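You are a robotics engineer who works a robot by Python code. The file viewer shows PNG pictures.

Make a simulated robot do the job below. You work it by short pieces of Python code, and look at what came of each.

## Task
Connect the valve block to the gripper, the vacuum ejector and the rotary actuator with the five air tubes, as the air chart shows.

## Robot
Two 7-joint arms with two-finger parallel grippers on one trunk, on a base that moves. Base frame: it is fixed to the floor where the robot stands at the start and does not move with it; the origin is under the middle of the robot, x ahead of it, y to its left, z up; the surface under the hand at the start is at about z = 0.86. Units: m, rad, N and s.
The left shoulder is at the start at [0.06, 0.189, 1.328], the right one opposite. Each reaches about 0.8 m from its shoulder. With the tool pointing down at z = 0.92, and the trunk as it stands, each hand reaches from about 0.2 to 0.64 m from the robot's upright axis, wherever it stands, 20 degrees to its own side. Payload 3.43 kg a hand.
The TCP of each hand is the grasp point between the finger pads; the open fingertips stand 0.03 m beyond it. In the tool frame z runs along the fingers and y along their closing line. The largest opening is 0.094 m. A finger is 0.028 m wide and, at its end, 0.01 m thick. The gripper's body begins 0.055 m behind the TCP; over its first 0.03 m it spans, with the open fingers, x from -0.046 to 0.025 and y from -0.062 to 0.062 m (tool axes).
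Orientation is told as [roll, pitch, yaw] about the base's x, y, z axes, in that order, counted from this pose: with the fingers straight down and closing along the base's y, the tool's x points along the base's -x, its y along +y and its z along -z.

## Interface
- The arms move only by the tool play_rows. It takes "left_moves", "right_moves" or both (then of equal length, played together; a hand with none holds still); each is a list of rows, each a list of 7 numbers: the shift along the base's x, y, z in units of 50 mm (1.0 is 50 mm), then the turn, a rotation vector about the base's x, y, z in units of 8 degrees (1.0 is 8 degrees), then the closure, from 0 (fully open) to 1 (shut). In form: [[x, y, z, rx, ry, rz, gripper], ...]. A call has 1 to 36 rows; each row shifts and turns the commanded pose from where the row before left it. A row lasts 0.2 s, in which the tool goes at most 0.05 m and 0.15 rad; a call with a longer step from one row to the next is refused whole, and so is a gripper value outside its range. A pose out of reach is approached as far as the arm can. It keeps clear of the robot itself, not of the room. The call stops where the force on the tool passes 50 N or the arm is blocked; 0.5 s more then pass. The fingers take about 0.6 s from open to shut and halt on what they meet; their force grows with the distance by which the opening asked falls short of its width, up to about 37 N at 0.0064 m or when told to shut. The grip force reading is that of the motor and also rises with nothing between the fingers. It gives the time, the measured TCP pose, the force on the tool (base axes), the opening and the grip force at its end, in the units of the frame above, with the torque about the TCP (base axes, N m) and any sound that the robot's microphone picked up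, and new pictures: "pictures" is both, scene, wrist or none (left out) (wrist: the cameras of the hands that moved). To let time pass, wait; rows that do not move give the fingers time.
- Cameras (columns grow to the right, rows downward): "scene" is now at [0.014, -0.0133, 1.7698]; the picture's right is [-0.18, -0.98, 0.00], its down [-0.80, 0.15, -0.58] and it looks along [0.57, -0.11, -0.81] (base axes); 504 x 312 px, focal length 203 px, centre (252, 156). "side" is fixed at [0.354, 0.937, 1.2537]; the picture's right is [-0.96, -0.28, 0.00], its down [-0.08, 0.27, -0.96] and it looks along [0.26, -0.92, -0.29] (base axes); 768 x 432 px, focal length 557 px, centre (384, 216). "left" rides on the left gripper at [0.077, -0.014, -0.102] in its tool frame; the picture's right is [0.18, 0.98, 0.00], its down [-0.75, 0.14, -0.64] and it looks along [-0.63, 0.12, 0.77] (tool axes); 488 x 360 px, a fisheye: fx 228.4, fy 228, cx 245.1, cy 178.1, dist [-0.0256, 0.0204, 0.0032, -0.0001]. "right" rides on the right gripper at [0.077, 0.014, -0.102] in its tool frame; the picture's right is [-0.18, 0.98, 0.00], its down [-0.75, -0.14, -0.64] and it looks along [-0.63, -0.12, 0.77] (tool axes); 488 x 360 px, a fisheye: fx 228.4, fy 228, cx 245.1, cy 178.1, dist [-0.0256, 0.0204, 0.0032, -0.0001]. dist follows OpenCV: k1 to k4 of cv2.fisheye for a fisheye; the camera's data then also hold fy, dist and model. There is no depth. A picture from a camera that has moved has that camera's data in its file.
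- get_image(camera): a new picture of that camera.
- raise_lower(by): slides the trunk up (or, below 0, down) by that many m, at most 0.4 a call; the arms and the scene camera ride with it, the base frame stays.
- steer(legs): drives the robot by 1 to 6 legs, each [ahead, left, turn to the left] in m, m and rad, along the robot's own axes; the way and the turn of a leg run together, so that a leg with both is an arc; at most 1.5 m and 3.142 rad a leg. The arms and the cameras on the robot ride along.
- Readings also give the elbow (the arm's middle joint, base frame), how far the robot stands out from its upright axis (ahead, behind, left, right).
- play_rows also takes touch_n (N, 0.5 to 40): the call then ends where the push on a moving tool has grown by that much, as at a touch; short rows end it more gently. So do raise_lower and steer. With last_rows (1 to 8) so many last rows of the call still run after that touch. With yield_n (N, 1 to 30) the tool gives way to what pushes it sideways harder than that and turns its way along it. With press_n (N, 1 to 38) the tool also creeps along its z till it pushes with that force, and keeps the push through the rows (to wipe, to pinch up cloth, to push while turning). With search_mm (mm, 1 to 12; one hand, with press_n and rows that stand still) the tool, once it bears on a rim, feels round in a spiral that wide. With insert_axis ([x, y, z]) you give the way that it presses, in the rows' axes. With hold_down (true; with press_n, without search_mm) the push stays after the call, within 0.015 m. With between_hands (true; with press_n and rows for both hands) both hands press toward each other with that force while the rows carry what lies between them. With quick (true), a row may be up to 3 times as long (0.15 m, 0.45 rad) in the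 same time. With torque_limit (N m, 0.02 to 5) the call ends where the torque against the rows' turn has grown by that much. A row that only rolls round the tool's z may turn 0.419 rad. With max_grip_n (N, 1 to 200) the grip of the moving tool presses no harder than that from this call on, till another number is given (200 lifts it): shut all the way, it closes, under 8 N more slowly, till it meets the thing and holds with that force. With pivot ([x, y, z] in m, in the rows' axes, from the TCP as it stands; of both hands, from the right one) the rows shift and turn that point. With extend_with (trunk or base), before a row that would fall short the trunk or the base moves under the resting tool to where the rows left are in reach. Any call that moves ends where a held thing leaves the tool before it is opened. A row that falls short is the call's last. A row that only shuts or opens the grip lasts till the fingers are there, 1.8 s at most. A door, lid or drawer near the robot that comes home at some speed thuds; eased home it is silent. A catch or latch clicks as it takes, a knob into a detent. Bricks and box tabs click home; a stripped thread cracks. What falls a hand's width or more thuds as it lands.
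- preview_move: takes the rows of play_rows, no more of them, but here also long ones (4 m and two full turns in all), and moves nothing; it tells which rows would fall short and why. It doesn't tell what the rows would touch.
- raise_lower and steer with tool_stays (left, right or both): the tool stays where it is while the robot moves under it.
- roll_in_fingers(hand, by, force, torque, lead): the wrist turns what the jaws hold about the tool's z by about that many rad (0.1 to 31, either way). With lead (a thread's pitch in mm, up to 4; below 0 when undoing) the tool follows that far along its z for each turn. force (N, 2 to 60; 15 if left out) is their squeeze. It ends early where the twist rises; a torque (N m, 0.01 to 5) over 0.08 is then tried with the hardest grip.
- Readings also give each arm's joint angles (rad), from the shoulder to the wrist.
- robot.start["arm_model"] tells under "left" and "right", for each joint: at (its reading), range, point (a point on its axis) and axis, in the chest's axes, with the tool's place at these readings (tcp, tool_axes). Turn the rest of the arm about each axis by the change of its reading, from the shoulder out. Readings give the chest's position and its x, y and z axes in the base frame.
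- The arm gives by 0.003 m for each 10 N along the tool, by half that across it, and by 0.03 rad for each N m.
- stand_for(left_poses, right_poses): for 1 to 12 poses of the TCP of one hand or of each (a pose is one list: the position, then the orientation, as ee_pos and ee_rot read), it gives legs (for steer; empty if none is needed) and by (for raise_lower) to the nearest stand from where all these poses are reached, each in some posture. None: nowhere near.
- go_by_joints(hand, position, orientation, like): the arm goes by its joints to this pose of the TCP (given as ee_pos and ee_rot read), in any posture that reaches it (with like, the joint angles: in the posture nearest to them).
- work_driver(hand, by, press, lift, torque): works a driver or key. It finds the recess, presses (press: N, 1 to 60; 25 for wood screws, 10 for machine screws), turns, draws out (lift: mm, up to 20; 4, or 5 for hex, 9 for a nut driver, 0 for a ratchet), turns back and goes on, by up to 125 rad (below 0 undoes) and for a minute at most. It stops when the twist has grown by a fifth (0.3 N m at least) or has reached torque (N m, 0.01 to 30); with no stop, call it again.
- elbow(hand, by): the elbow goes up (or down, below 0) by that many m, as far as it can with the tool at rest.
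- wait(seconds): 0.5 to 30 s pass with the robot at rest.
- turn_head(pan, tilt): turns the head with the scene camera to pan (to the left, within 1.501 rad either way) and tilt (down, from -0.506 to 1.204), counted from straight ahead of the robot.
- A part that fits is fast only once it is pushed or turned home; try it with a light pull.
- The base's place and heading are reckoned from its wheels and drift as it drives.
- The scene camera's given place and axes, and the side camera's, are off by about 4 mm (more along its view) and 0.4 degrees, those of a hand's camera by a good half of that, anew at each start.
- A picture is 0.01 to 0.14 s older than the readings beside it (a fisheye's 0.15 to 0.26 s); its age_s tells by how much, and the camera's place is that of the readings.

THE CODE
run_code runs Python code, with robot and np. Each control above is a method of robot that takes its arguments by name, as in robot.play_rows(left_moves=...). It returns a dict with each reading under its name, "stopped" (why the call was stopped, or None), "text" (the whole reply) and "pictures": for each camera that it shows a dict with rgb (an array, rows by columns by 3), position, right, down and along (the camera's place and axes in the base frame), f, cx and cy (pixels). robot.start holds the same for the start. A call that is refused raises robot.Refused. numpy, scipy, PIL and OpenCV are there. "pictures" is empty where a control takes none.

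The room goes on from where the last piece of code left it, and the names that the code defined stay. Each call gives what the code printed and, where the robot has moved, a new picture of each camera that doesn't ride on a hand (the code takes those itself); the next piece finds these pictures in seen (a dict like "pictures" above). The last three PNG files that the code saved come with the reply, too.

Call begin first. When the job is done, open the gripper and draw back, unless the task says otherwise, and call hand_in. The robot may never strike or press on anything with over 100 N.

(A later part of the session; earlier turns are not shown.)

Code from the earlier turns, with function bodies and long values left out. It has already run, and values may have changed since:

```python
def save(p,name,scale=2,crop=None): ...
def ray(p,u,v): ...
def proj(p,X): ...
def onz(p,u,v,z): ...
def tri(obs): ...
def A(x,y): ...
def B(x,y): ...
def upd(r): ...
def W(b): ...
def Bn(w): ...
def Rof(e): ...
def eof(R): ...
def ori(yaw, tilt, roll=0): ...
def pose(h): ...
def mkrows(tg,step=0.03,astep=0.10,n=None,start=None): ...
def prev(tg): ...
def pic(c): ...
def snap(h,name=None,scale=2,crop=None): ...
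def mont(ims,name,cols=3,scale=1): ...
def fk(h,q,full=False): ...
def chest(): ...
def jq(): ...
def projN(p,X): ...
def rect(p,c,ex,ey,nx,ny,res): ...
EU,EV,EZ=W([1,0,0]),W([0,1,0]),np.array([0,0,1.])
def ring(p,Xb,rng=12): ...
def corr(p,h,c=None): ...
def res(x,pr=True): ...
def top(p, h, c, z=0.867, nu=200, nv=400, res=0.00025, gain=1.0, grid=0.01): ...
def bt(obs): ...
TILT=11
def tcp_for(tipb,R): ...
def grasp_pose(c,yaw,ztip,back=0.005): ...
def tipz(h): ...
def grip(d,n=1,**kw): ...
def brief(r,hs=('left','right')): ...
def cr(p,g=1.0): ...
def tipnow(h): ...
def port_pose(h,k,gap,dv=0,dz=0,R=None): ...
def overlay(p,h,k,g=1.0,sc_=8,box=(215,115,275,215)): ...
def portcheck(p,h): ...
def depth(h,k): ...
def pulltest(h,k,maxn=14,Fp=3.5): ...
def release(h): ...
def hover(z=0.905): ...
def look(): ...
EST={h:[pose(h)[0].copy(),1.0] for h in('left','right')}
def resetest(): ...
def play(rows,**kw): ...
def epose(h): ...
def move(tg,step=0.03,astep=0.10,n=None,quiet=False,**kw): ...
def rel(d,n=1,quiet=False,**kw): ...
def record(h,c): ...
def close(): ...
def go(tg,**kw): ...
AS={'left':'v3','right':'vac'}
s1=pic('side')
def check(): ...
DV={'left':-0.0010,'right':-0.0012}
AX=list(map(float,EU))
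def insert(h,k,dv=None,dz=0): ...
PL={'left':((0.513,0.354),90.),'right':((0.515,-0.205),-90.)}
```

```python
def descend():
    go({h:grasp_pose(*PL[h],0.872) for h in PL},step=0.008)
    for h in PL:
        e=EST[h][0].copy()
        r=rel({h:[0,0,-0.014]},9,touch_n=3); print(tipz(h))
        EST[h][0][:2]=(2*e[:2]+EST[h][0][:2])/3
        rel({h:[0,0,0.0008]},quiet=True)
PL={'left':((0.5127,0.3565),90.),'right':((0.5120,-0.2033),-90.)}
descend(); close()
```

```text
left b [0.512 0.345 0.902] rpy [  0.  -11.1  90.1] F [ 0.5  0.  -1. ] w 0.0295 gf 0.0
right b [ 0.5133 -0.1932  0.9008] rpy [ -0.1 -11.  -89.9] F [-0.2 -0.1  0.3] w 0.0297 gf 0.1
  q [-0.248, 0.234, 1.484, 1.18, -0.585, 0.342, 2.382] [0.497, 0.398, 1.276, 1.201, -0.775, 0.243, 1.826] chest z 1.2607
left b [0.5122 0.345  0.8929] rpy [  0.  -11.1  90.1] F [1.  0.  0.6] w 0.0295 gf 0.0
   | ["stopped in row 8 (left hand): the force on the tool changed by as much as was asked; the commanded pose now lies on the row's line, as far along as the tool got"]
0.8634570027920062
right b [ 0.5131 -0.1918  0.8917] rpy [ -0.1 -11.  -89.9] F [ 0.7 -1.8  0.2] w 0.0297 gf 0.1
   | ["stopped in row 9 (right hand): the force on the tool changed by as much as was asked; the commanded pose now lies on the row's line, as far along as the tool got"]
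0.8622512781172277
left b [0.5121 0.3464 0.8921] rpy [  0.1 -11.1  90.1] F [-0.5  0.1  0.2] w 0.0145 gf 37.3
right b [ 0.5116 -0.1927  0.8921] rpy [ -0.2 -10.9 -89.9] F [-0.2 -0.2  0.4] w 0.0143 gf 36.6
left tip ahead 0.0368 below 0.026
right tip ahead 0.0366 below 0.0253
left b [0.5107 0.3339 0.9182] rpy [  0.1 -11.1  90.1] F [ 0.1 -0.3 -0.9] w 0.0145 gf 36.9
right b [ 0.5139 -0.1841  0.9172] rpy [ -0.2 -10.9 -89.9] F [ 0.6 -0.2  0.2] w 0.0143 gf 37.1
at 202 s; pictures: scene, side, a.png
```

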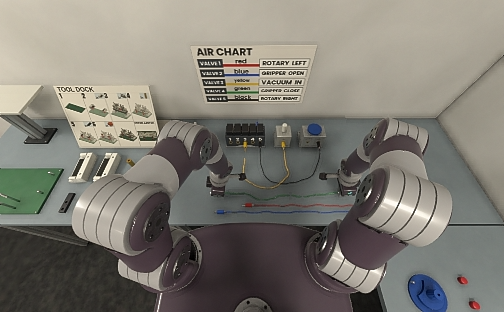

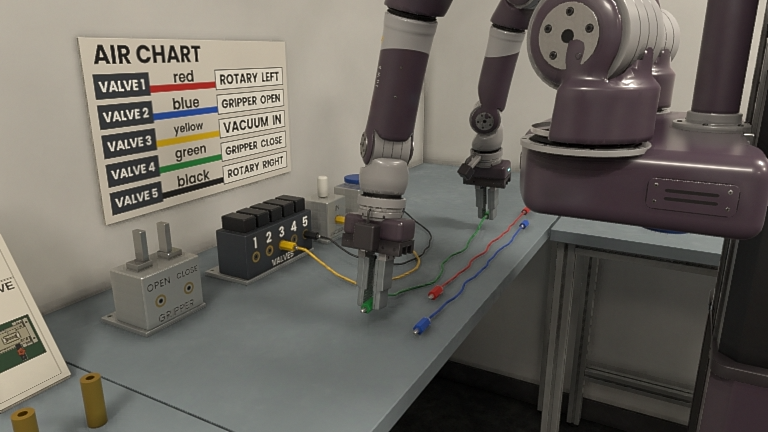

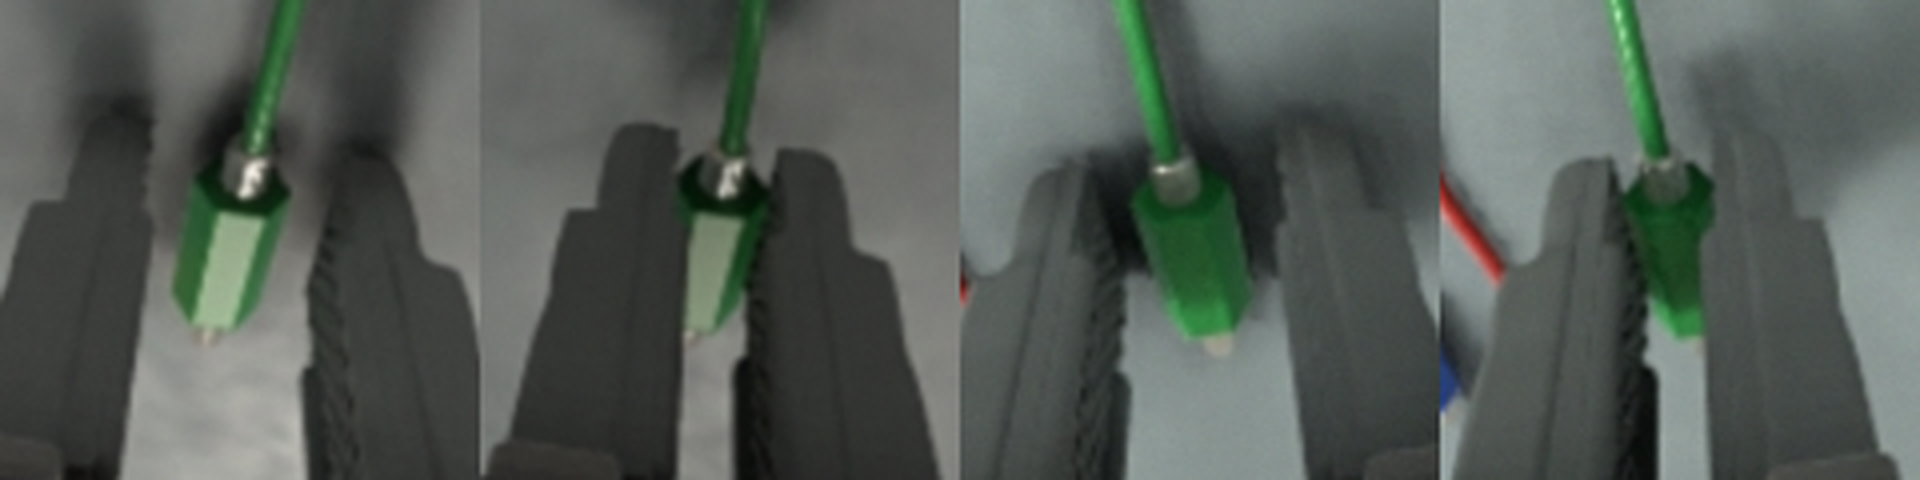

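```python
AS={'left':'close','right':'v4'}
go({'left':(W([0.53,0.32,1.06]),ori(85,TILT)),'right':(W([0.53,-0.14,1.06]),ori(-85,TILT))},step=0.015,astep=0.07)
go({'left':(W([0.63,0.40,1.12]),ori(40,TILT)),'right':(W([0.63,0.06,1.12]),ori(-40,TILT))},step=0.015,astep=0.07)
go({h:port_pose(h,AS[h],0.025,0,0.18) for h in AS},step=0.015,astep=0.07); upd(robot.wait(seconds=1))
go({h:port_pose(h,AS[h],0.012,DV[h],0.04) for h in AS},step=0.012)
pp=check()
```

```text
left b [0.5298 0.3212 1.0596] rpy [ -0.2 -10.9  85.4] F [-0.9 -0.6 -0.4] w 0.0145 gf 37.3
right b [ 0.5298 -0.1401  1.0615] rpy [ -0.1 -11.1 -85. ] F [-0.7  0.  -0.4] w 0.0143 gf 36.9
  q [-0.312, -0.086, 1.134, 1.557, -0.333, 0.602, 2.086] [0.328, 0.021, 0.969, 1.663, -0.422, 0.443, 1.532] chest z 1.2685
left b [0.6301 0.3992 1.1205] rpy [ -0.2 -10.8  39.9] F [0.2 0.  0.4] w 0.0145 gf 36.7
right b [0.6295 0.0607 1.119 ] rpy [  0.2 -11.  -40.3] F [-0.1 -0.1 -0.5] w 0.0143 gf 36.9
  q [-0.007, 0.038, 0.878, 1.447, -0.201, 0.641, 0.857] [-0.225, 0.136, 0.747, 1.501, -0.248, 0.651, 1.117] chest z 1.2631
left b [0.7079 0.4499 1.109 ] rpy [  0.3 -10.9   0. ] F [ 0.5 -0.2 -0.4] w 0.0145 gf 36.7
right b [0.7079 0.1893 1.1104] rpy [  0.  -11.    0.1] F [-0.3 -0.1  0. ] w 0.0143 gf 37.1
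  q [0.157, 0.346, 0.728, 1.183, 0.038, 0.691, -0.183] [-0.408, 0.527, 0.548, 1.129, -0.11, 0.759, 0.48] chest z 1.2623
left b [0.7217 0.4466 0.9709] rpy [ -0.3 -10.9   0.1] F [-0.4  0.5  0.2] w 0.0145 gf 36.9
right b [0.722  0.1885 0.9693] rpy [  0.  -11.    0.1] F [-0.1 -0.2 -0.5] w 0.0143 gf 37.4
  q [0.155, 0.689, 0.778, 1.023, 0.073, 0.464, -0.216] [-0.398, 0.855, 0.59, 0.97, -0.143, 0.548, 0.513] chest z 1.2623
   tip-port mm [-11.4  -2.9  40.5]
left [('v1', [2.2, 2.8])]
   tip-port mm [-11.2  -0.8  39. ]
right [('v1', [1.0, 0.0]), ('v2', [0.7, 0.2])]
at 216 s; pictures: scene, side, a.png, b.png
```

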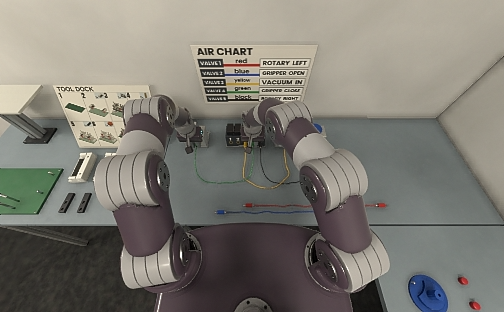

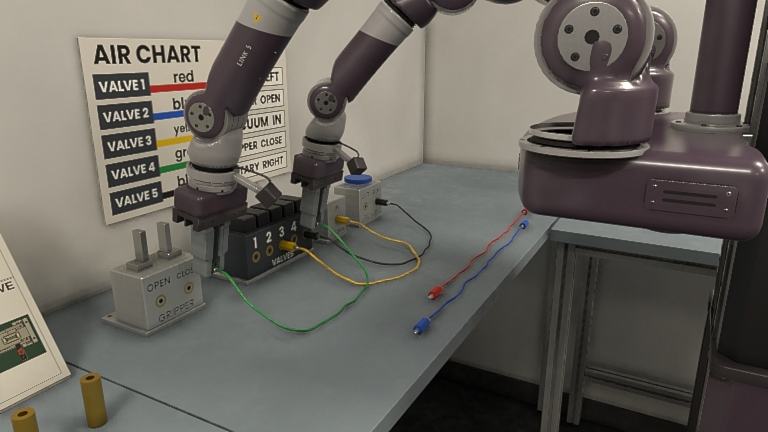

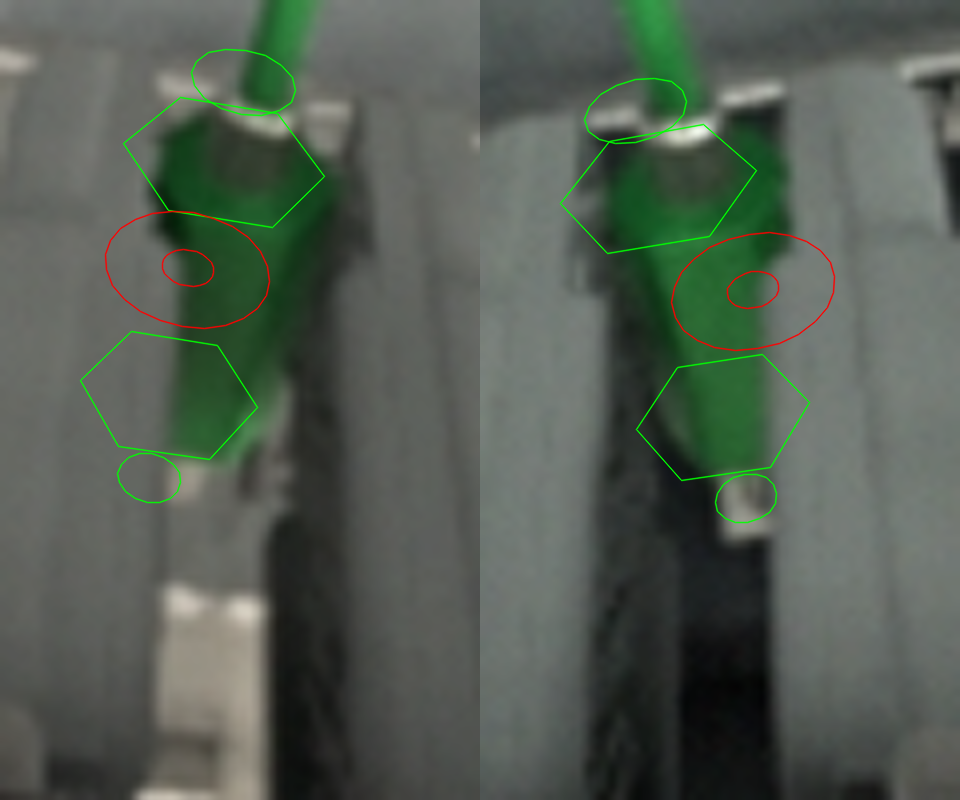

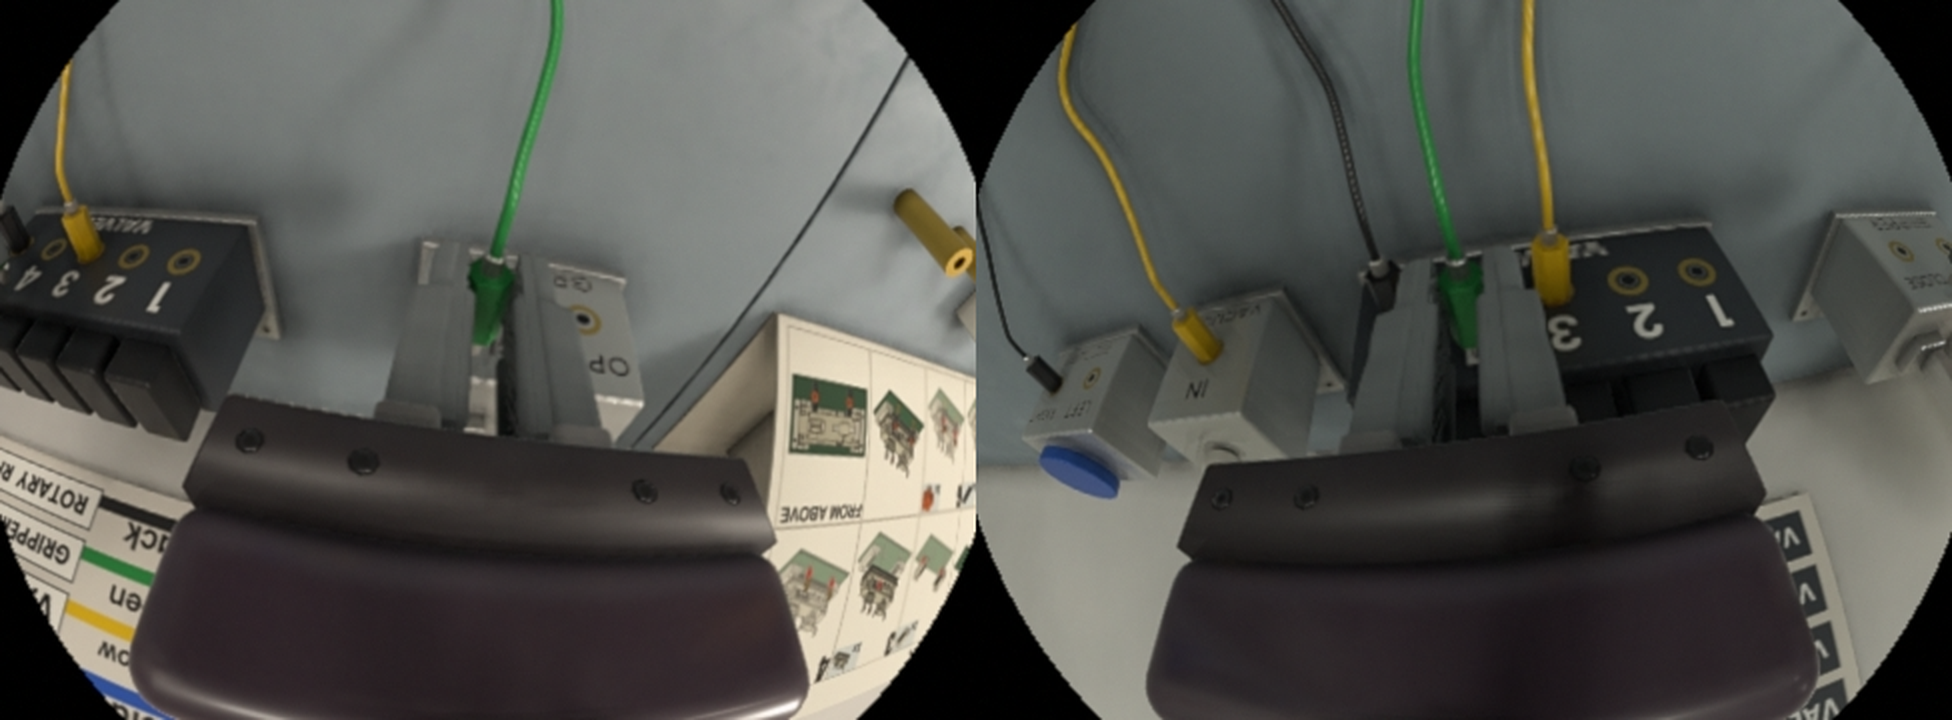

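```python
go({h:port_pose(h,AS[h],0.010,DV[h],0.0) for h in AS},step=0.005,touch_n=5)
pp=check()
```

```text
left b [0.7224 0.4498 0.9301] rpy [ -0.3 -10.9   0.1] F [ 0.7  0.2 -1.8] w 0.0145 gf 37.6
right b [0.7245 0.1886 0.9309] rpy [  0.  -11.    0.1] F [ 0.2  0.  -0.6] w 0.0143 gf 36.4
  q [0.155, 0.813, 0.77, 0.953, 0.082, 0.417, -0.225] [-0.394, 0.974, 0.579, 0.901, -0.152, 0.51, 0.518] chest z 1.2623
   tip-port mm [-10.8   0.3  -0.3]
left [('v1', [0.7, 1.5])]
   tip-port mm [-8.9 -0.8  0.8]
right [('v1', [-1.2, 1.2]), ('v2', [-1.2, 1.2])]
at 219 s; pictures: scene, side, a.png, b.png
```

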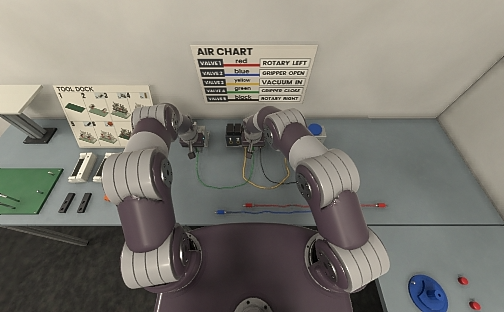

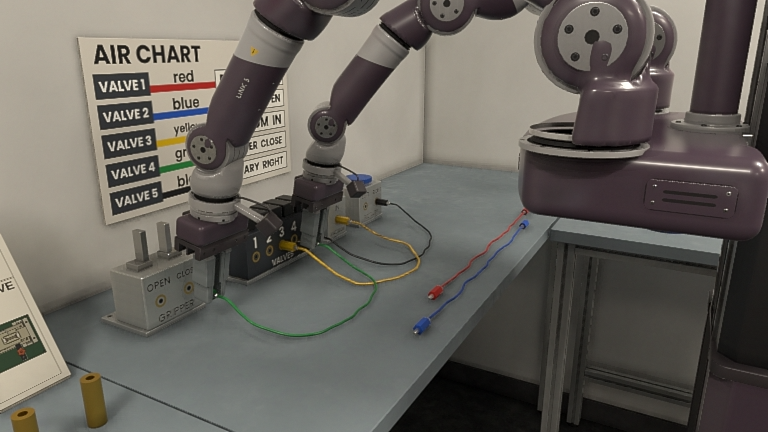

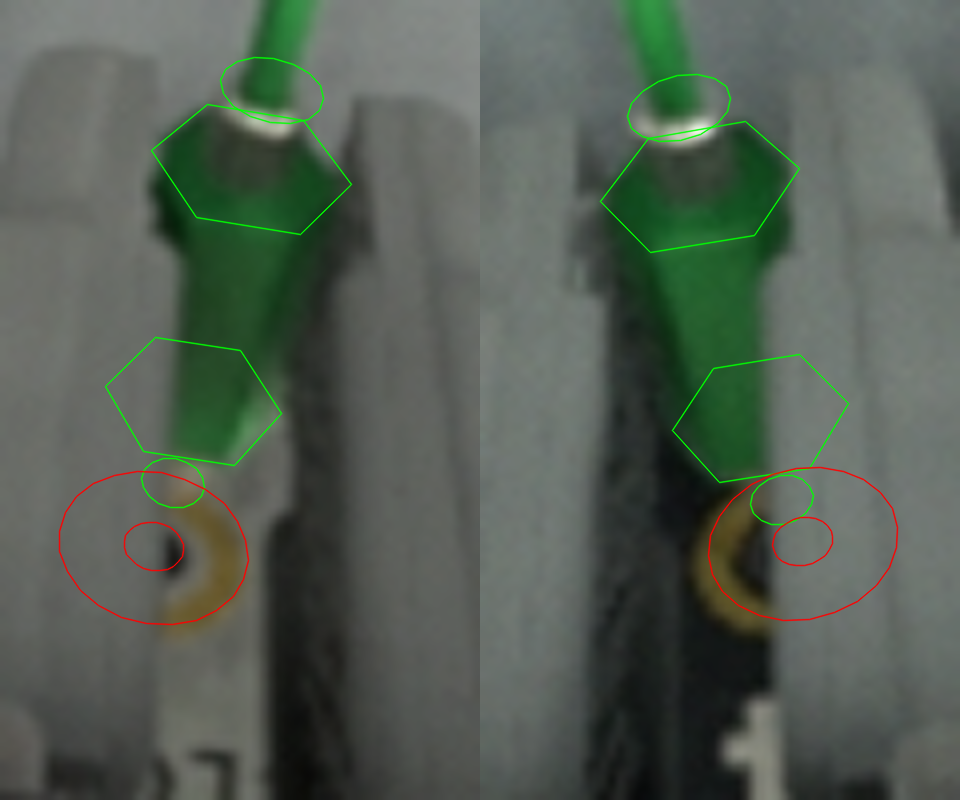

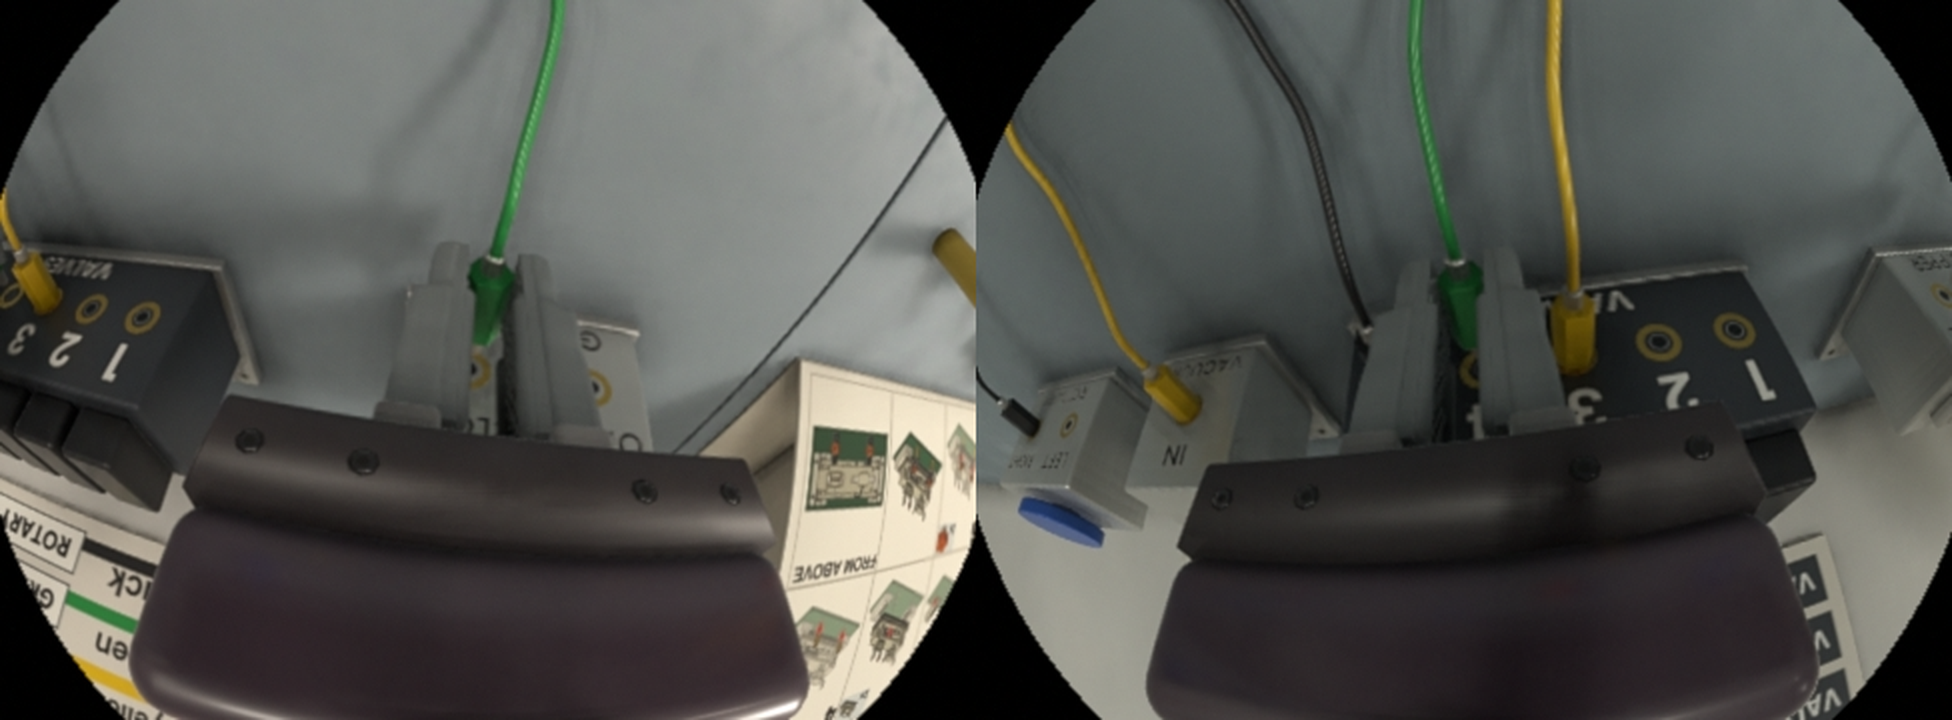

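```python
for h in AS:
    ok=insert(h,AS[h]); print(h,AS[h],ok)
    if not ok: break
    release(h)
save(pic('side'),'b.png',4,(110,170,440,340))
```

```text
left b [0.7264 0.4497 0.9292] rpy [  0.1 -11.2  -0.6] F [-0.1 -0.6 -1.7] w 0.0145 gf 37.3
   tip-port mm [-6.8 -0.1 -1. ]
left b [0.7359 0.4483 0.9301] rpy [  0.1 -11.2  -0.4] F [-2.1 -2.   0.9] w 0.0145 gf 37.2
left b [0.736  0.4483 0.9301] rpy [  0.1 -11.2  -0.4] F [-3.4 -1.6  1.1] w 0.0145 gf 36.9
   tip-port mm [ 2.8 -1.4 -0.2]
left b [0.7458 0.4495 0.9302] rpy [  0.1 -10.7  -0.3] F [-9.5  1.1  1.8] w 0.0145 gf 36.3
   | ['heard: snap']
left b [0.7458 0.4495 0.9302] rpy [  0.1 -10.7  -0.3] F [-13.6   1.    4.2] w 0.0145 gf 37.0
   tip-port mm [12.3 -0.1 -0.4]
  pull F [-10.3   1.2   2.9] depth 12.2 []
  pull F [-7.5  1.   2.5] depth 12.3 []
  pull F [-2.9  1.1  0.9] depth 12.3 []
  pull F [-0.6  0.8  0.2] depth 12.2 []
  pull F [1.4 0.9 0.1] depth 12.3 []
  pull F [ 5.3  2.8 -1.8] depth 12.3 []
left close True
left b [0.7455 0.4494 0.93  ] rpy [  0.1 -10.9  -0.4] F [ 1.3  1.2 -0.8] w 0.0145 gf 36.6
left b [0.7456 0.4493 0.9306] rpy [  0.1 -10.9  -0.4] F [ 0.6  0.3 -0.3] w 0.0215 gf 0.1
left b [0.7365 0.4483 0.9596] rpy [  0.1 -10.9  -0.4] F [-0.4 -0.5 -0.6] w 0.0215 gf 0.1
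left b [0.7074 0.4491 0.9994] rpy [  0.1 -11.1  -0.2] F [ 0.3  0.3 -0.5] w 0.0215 gf 0.0
right b [0.7284 0.1903 0.932 ] rpy [  0. -11.   0.] F [ 0.9  0.6 -0.1] w 0.0143 gf 37.4
   tip-port mm [-5.   0.9  1.8]
right b [0.7358 0.1878 0.9306] rpy [ -0.1 -10.8  -0.1] F [-4.6 -0.5  0.8] w 0.0143 gf 36.6
right b [0.7359 0.1878 0.9306] rpy [ -0.1 -10.8  -0.1] F [-4.6 -1.4  2. ] w 0.0143 gf 37.2
   tip-port mm [ 2.5 -1.7  0.3]
not entered
right v4 False
at 237 s; pictures: scene, side, b.png
```

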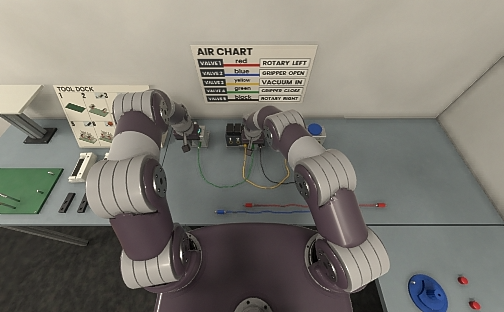

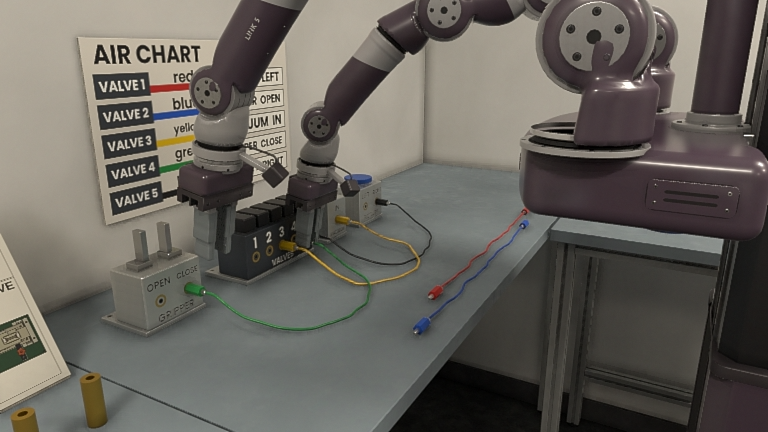

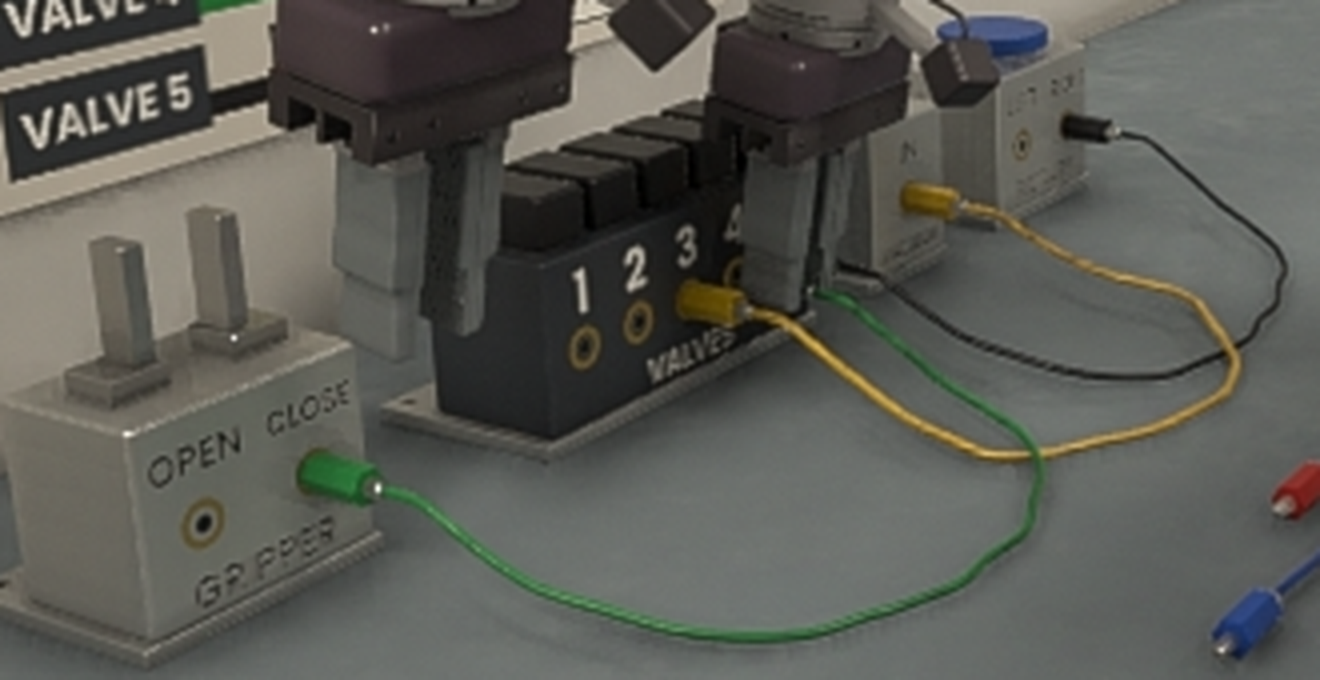

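```python
h,k='right','v4'
rel({h:[0,-0.0006,0.0009]}); r=upd(robot.wait(seconds=0.5)); brief(r,[h]); depth(h,k)
rel({h:[0.003,0,0]},3,touch_n=6); r=upd(robot.wait(seconds=0.5)); brief(r,[h]); depth(h,k)
p=snap(h); save(overlay(p,h,k,1.8),'a.png',1)
```

```text
right b [0.7362 0.1877 0.9307] rpy [  0.1 -10.9   0.1] F [-3.7  0.3 -0.6] w 0.0143 gf 36.5
right b [0.7362 0.1877 0.9307] rpy [  0.1 -10.9   0.1] F [-3.9  0.8 -0.6] w 0.0143 gf 37.1
   tip-port mm [ 2.7 -1.6  0.4]
right b [0.739  0.1885 0.9302] rpy [  0.1 -10.5   0.3] F [-6.2  1.2 -0.9] w 0.0143 gf 36.8
right b [0.7391 0.1886 0.9302] rpy [  0.1 -10.5   0.3] F [-5.6  1.9 -1. ] w 0.0143 gf 36.6
   tip-port mm [ 5.6 -0.6 -0.3]
at 239 s; pictures: scene, side, a.png
```

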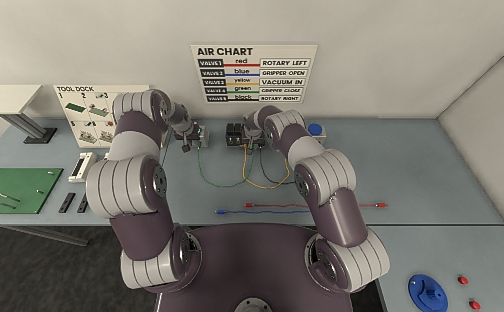

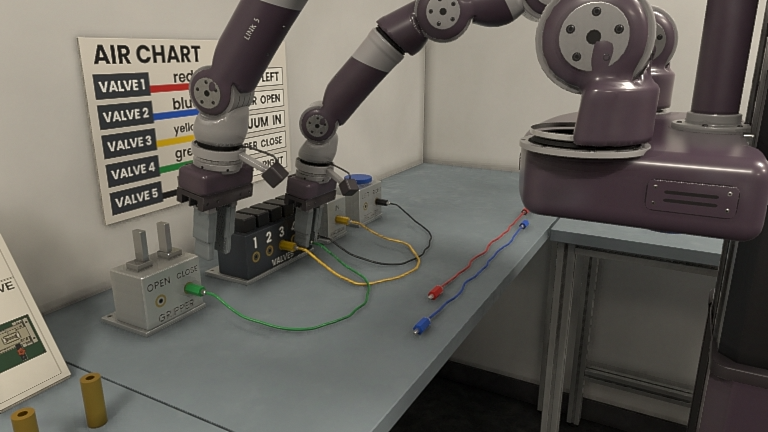

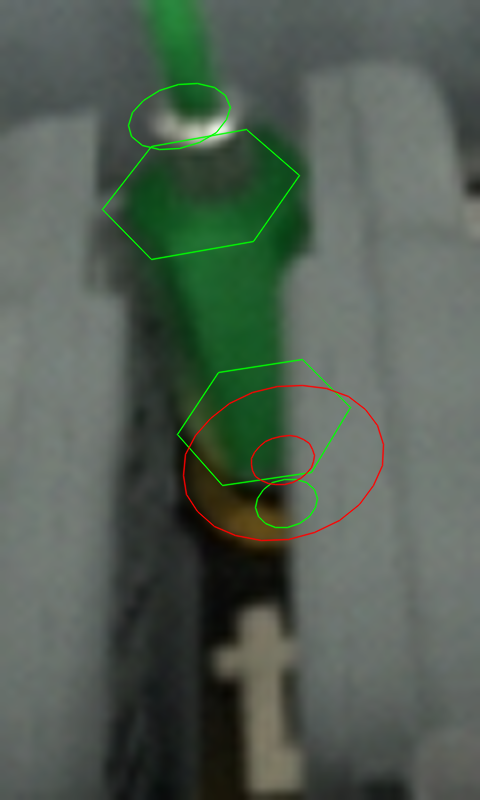

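```python
def home(h,k):
    r=rel({h:[0,0,0]},11,press_n=15,insert_axis=AX); snapd='snap' in r['text']
    r=upd(robot.wait(seconds=0.5)); brief(r,[h]); d=depth(h,k)
    if not snapd: print('no snap'); return False
    return pulltest(h,k)
ok=home('right','v4'); print(ok)
if ok: release('right')
save(pic('side'),'b.png',4,(110,170,440,340))
```

```text
right b [0.7442 0.1882 0.9308] rpy [ -0.1 -10.2   0.2] F [-10.6   2.2   0.5] w 0.0143 gf 37.0
   | ['heard: snap']
right b [0.7442 0.1882 0.9308] rpy [ -0.1 -10.2   0.1] F [-13.5   2.2   1.1] w 0.0143 gf 36.7
   tip-port mm [10.5 -1.2  0.1]
  pull F [-10.3   1.5   2.2] depth 10.6 []
  pull F [-4.5  1.4  0.4] depth 10.5 []
  pull F [-3.6  1.6 -0.4] depth 10.5 []
  pull F [-2.3  1.3 -1.1] depth 10.5 []
  pull F [ 2.7  0.9 -3.1] depth 10.4 []
  pull F [ 2.6  0.6 -3.6] depth 10.4 []
  pull F [ 6.8 -0.  -4.6] depth 10.4 []
True
right b [0.7438 0.1882 0.9305] rpy [ -0.1 -10.9   0.1] F [ 0.8  0.1 -2. ] w 0.0143 gf 37.2
right b [0.7451 0.1886 0.9325] rpy [ -0.2 -10.9  -0.4] F [ 0.1 -0.  -0.6] w 0.0216 gf 0.0
right b [0.7355 0.1865 0.9618] rpy [ -0.2 -11.   -0.4] F [-0.2  0.2 -0.1] w 0.0216 gf 0.0
right b [0.7061 0.1875 1.0002] rpy [ -0.1 -11.   -0.4] F [ 0.2  0.1 -0.6] w 0.0216 gf 0.0
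at 252 s; pictures: scene, side, b.png
```

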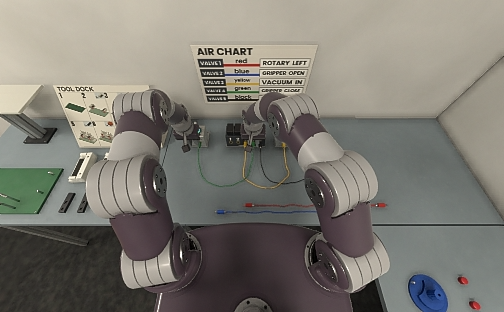

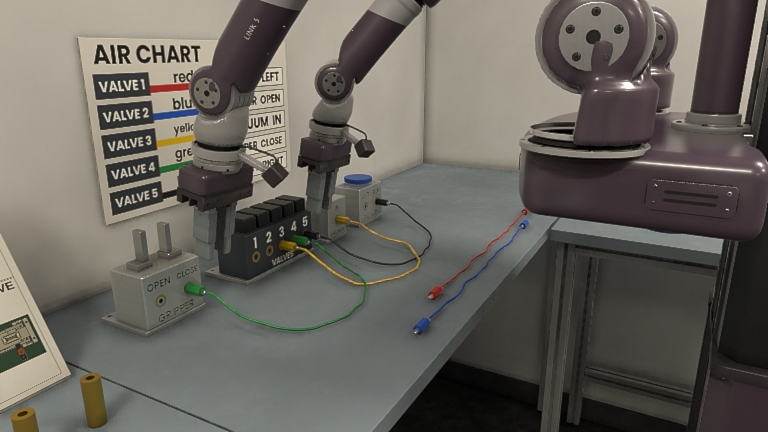

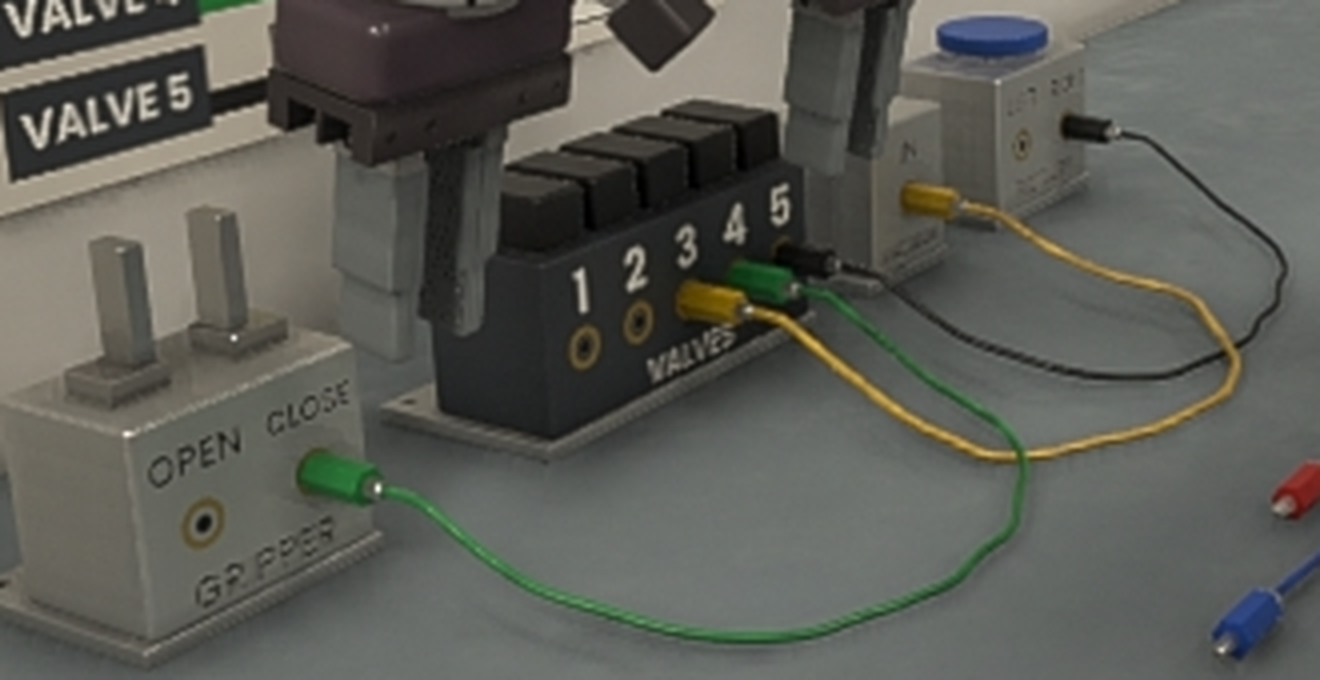

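```python
GR={'left':0.72,'right':0.68}
go({'left':(W([0.63,0.34,1.01]),ori(60,TILT)),'right':(W([0.62,-0.12,1.01]),ori(-60,TILT))})
PL={'left':((0.468,0.205),90.),'right':((0.469,-0.356),-90.)}
go({h:grasp_pose(*PL[h],0.96) for h in PL},step=0.02)
pp=hover()
```

```text
left b [0.6299 0.3378 1.0112] rpy [  0.1 -11.4  60. ] F [ 0.4 -0.1  1.3] w 0.0269 gf 0.0
right b [ 0.6195 -0.1211  1.0087] rpy [  0.2 -10.8 -59.8] F [-0.5 -0.2  0.4] w 0.0296 gf 0.0
  q [-0.194, 0.291, 1.028, 1.246, -0.372, 0.541, 1.559] [0.234, 0.351, 0.883, 1.401, -0.36, 0.391, 1.134] chest z 1.2624
left b [0.4673 0.1933 0.9902] rpy [  0.1 -11.   89.9] F [-0.5  0.1 -0.7] w 0.0269 gf 0.1
right b [ 0.4711 -0.3443  0.991 ] rpy [ -0.1 -11.1 -90.1] F [-0.5 -0.1 -0.5] w 0.0296 gf 0.1
  q [-0.754, 0.106, 1.23, 1.375, -0.257, 0.576, 2.55] [0.902, 0.44, 0.855, 1.36, -0.356, 0.353, 0.993] chest z 1.2626
left b [0.4671 0.195  0.9343] rpy [  0.1 -11.   89.9] F [-0.5  1.3 -0.6] w 0.0269 gf 0.1
right b [ 0.4688 -0.3472  0.9336] rpy [ -0.1 -11.1 -90.1] F [ 0.2 -0.2  0.4] w 0.0296 gf 0.1
  q [-0.749, 0.286, 1.279, 1.25, -0.305, 0.476, 2.601] [0.908, 0.588, 0.918, 1.23, -0.452, 0.278, 1.087] chest z 1.2626
at 261 s; pictures: scene, side, a.png, b.png
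```

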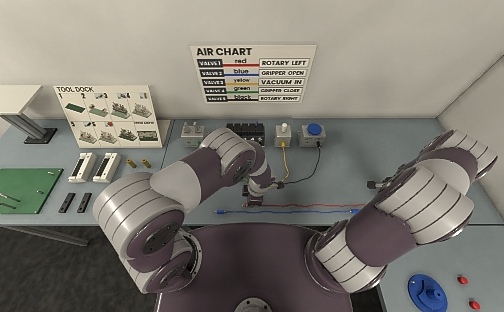

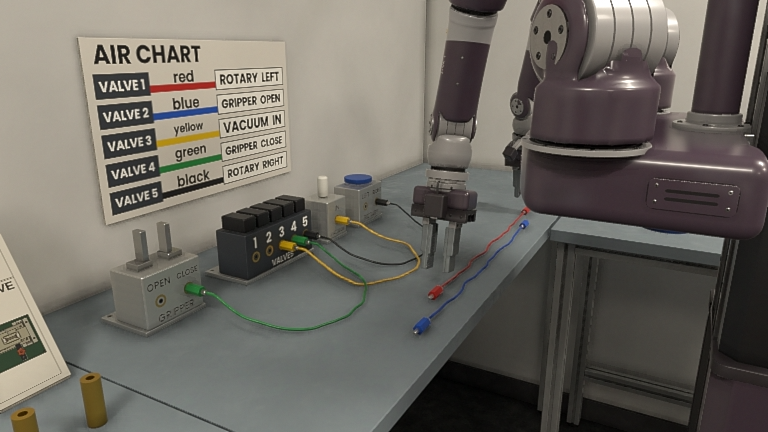

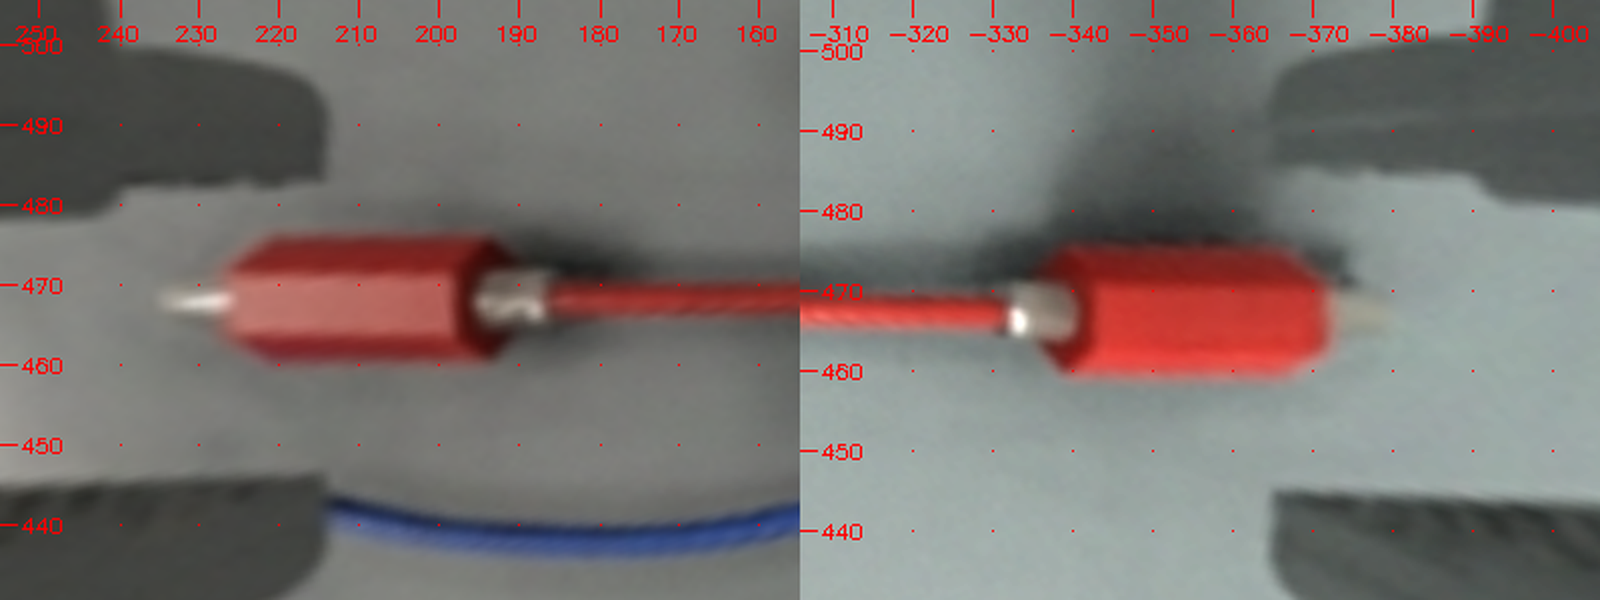

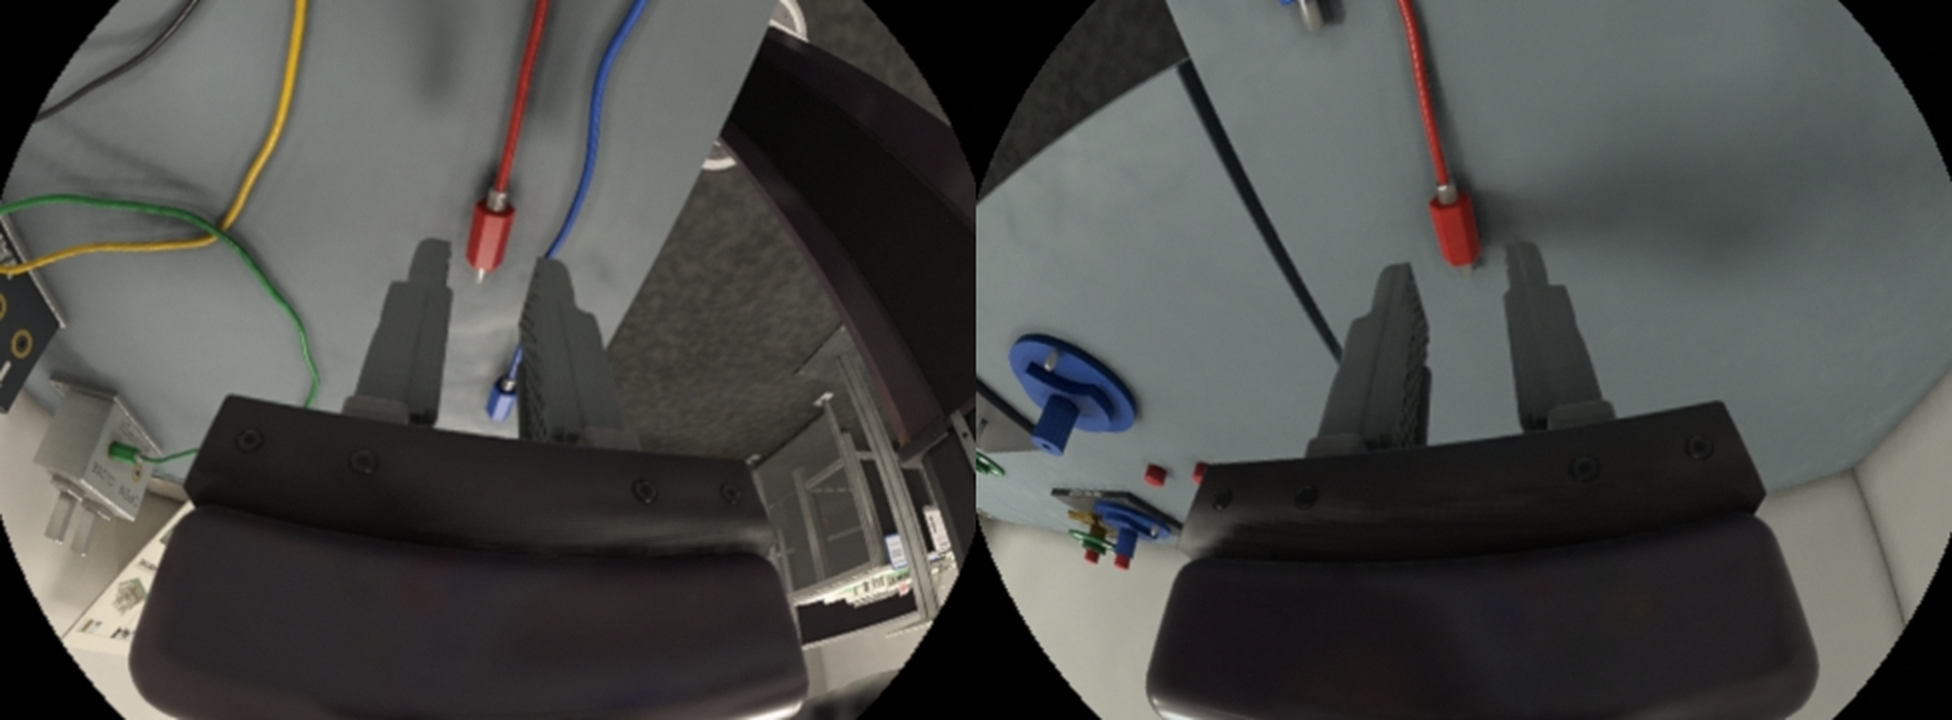

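```python
PL={'left':((0.4695,0.2072),90.),'right':((0.4677,-0.3535),-90.)}
GR['left']=0.755
descend(); close()
```

```text
left b [0.4694 0.1969 0.9005] rpy [  0.2 -11.   89.9] F [-1.3 -0.5  1.1] w 0.0225 gf 0.1
right b [ 0.4664 -0.3415  0.9018] rpy [ -0.1 -11.1 -90.1] F [-0.6  0.5 -0.2] w 0.0296 gf 0.0
  q [-0.744, 0.407, 1.295, 1.159, -0.337, 0.433, 2.63] [0.904, 0.656, 0.974, 1.145, -0.522, 0.244, 1.164] chest z 1.262
left b [0.4695 0.1948 0.892 ] rpy [  0.2 -11.   89.9] F [-0.8  0.3  0.1] w 0.0225 gf 0.0
   | ["stopped in row 8 (left hand): the force on the tool changed by as much as was asked; the commanded pose now lies on the row's line, as far along as the tool got"]
0.8625514989824393
right b [ 0.4678 -0.3426  0.8927] rpy [ -0.1 -11.1 -90.1] F [-0.4  1.2  0.6] w 0.0296 gf 0.1
   | ["stopped in row 9 (right hand): the force on the tool changed by as much as was asked; the commanded pose now lies on the row's line, as far along as the tool got"]
0.863257061677981
left b [0.4689 0.1973 0.8921] rpy [  0.3 -11.2  89.9] F [0.7 0.  1.8] w 0.0147 gf 36.7
right b [ 0.4676 -0.3419  0.8931] rpy [ -0.2 -11.  -89.8] F [-0.2  0.4  0.4] w 0.0146 gf 37.0
left tip ahead 0.0367 below 0.0253
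right tip ahead 0.0374 below 0.0262
left b [0.4683 0.1837 0.9169] rpy [  0.3 -11.2  89.9] F [-0.1 -0.1 -0.1] w 0.0147 gf 37.1
right b [ 0.4674 -0.334   0.918 ] rpy [ -0.2 -11.1 -89.9] F [-0.3 -0.4  0.3] w 0.0146 gf 37.3
at 272 s; pictures: scene, side, a.png
```

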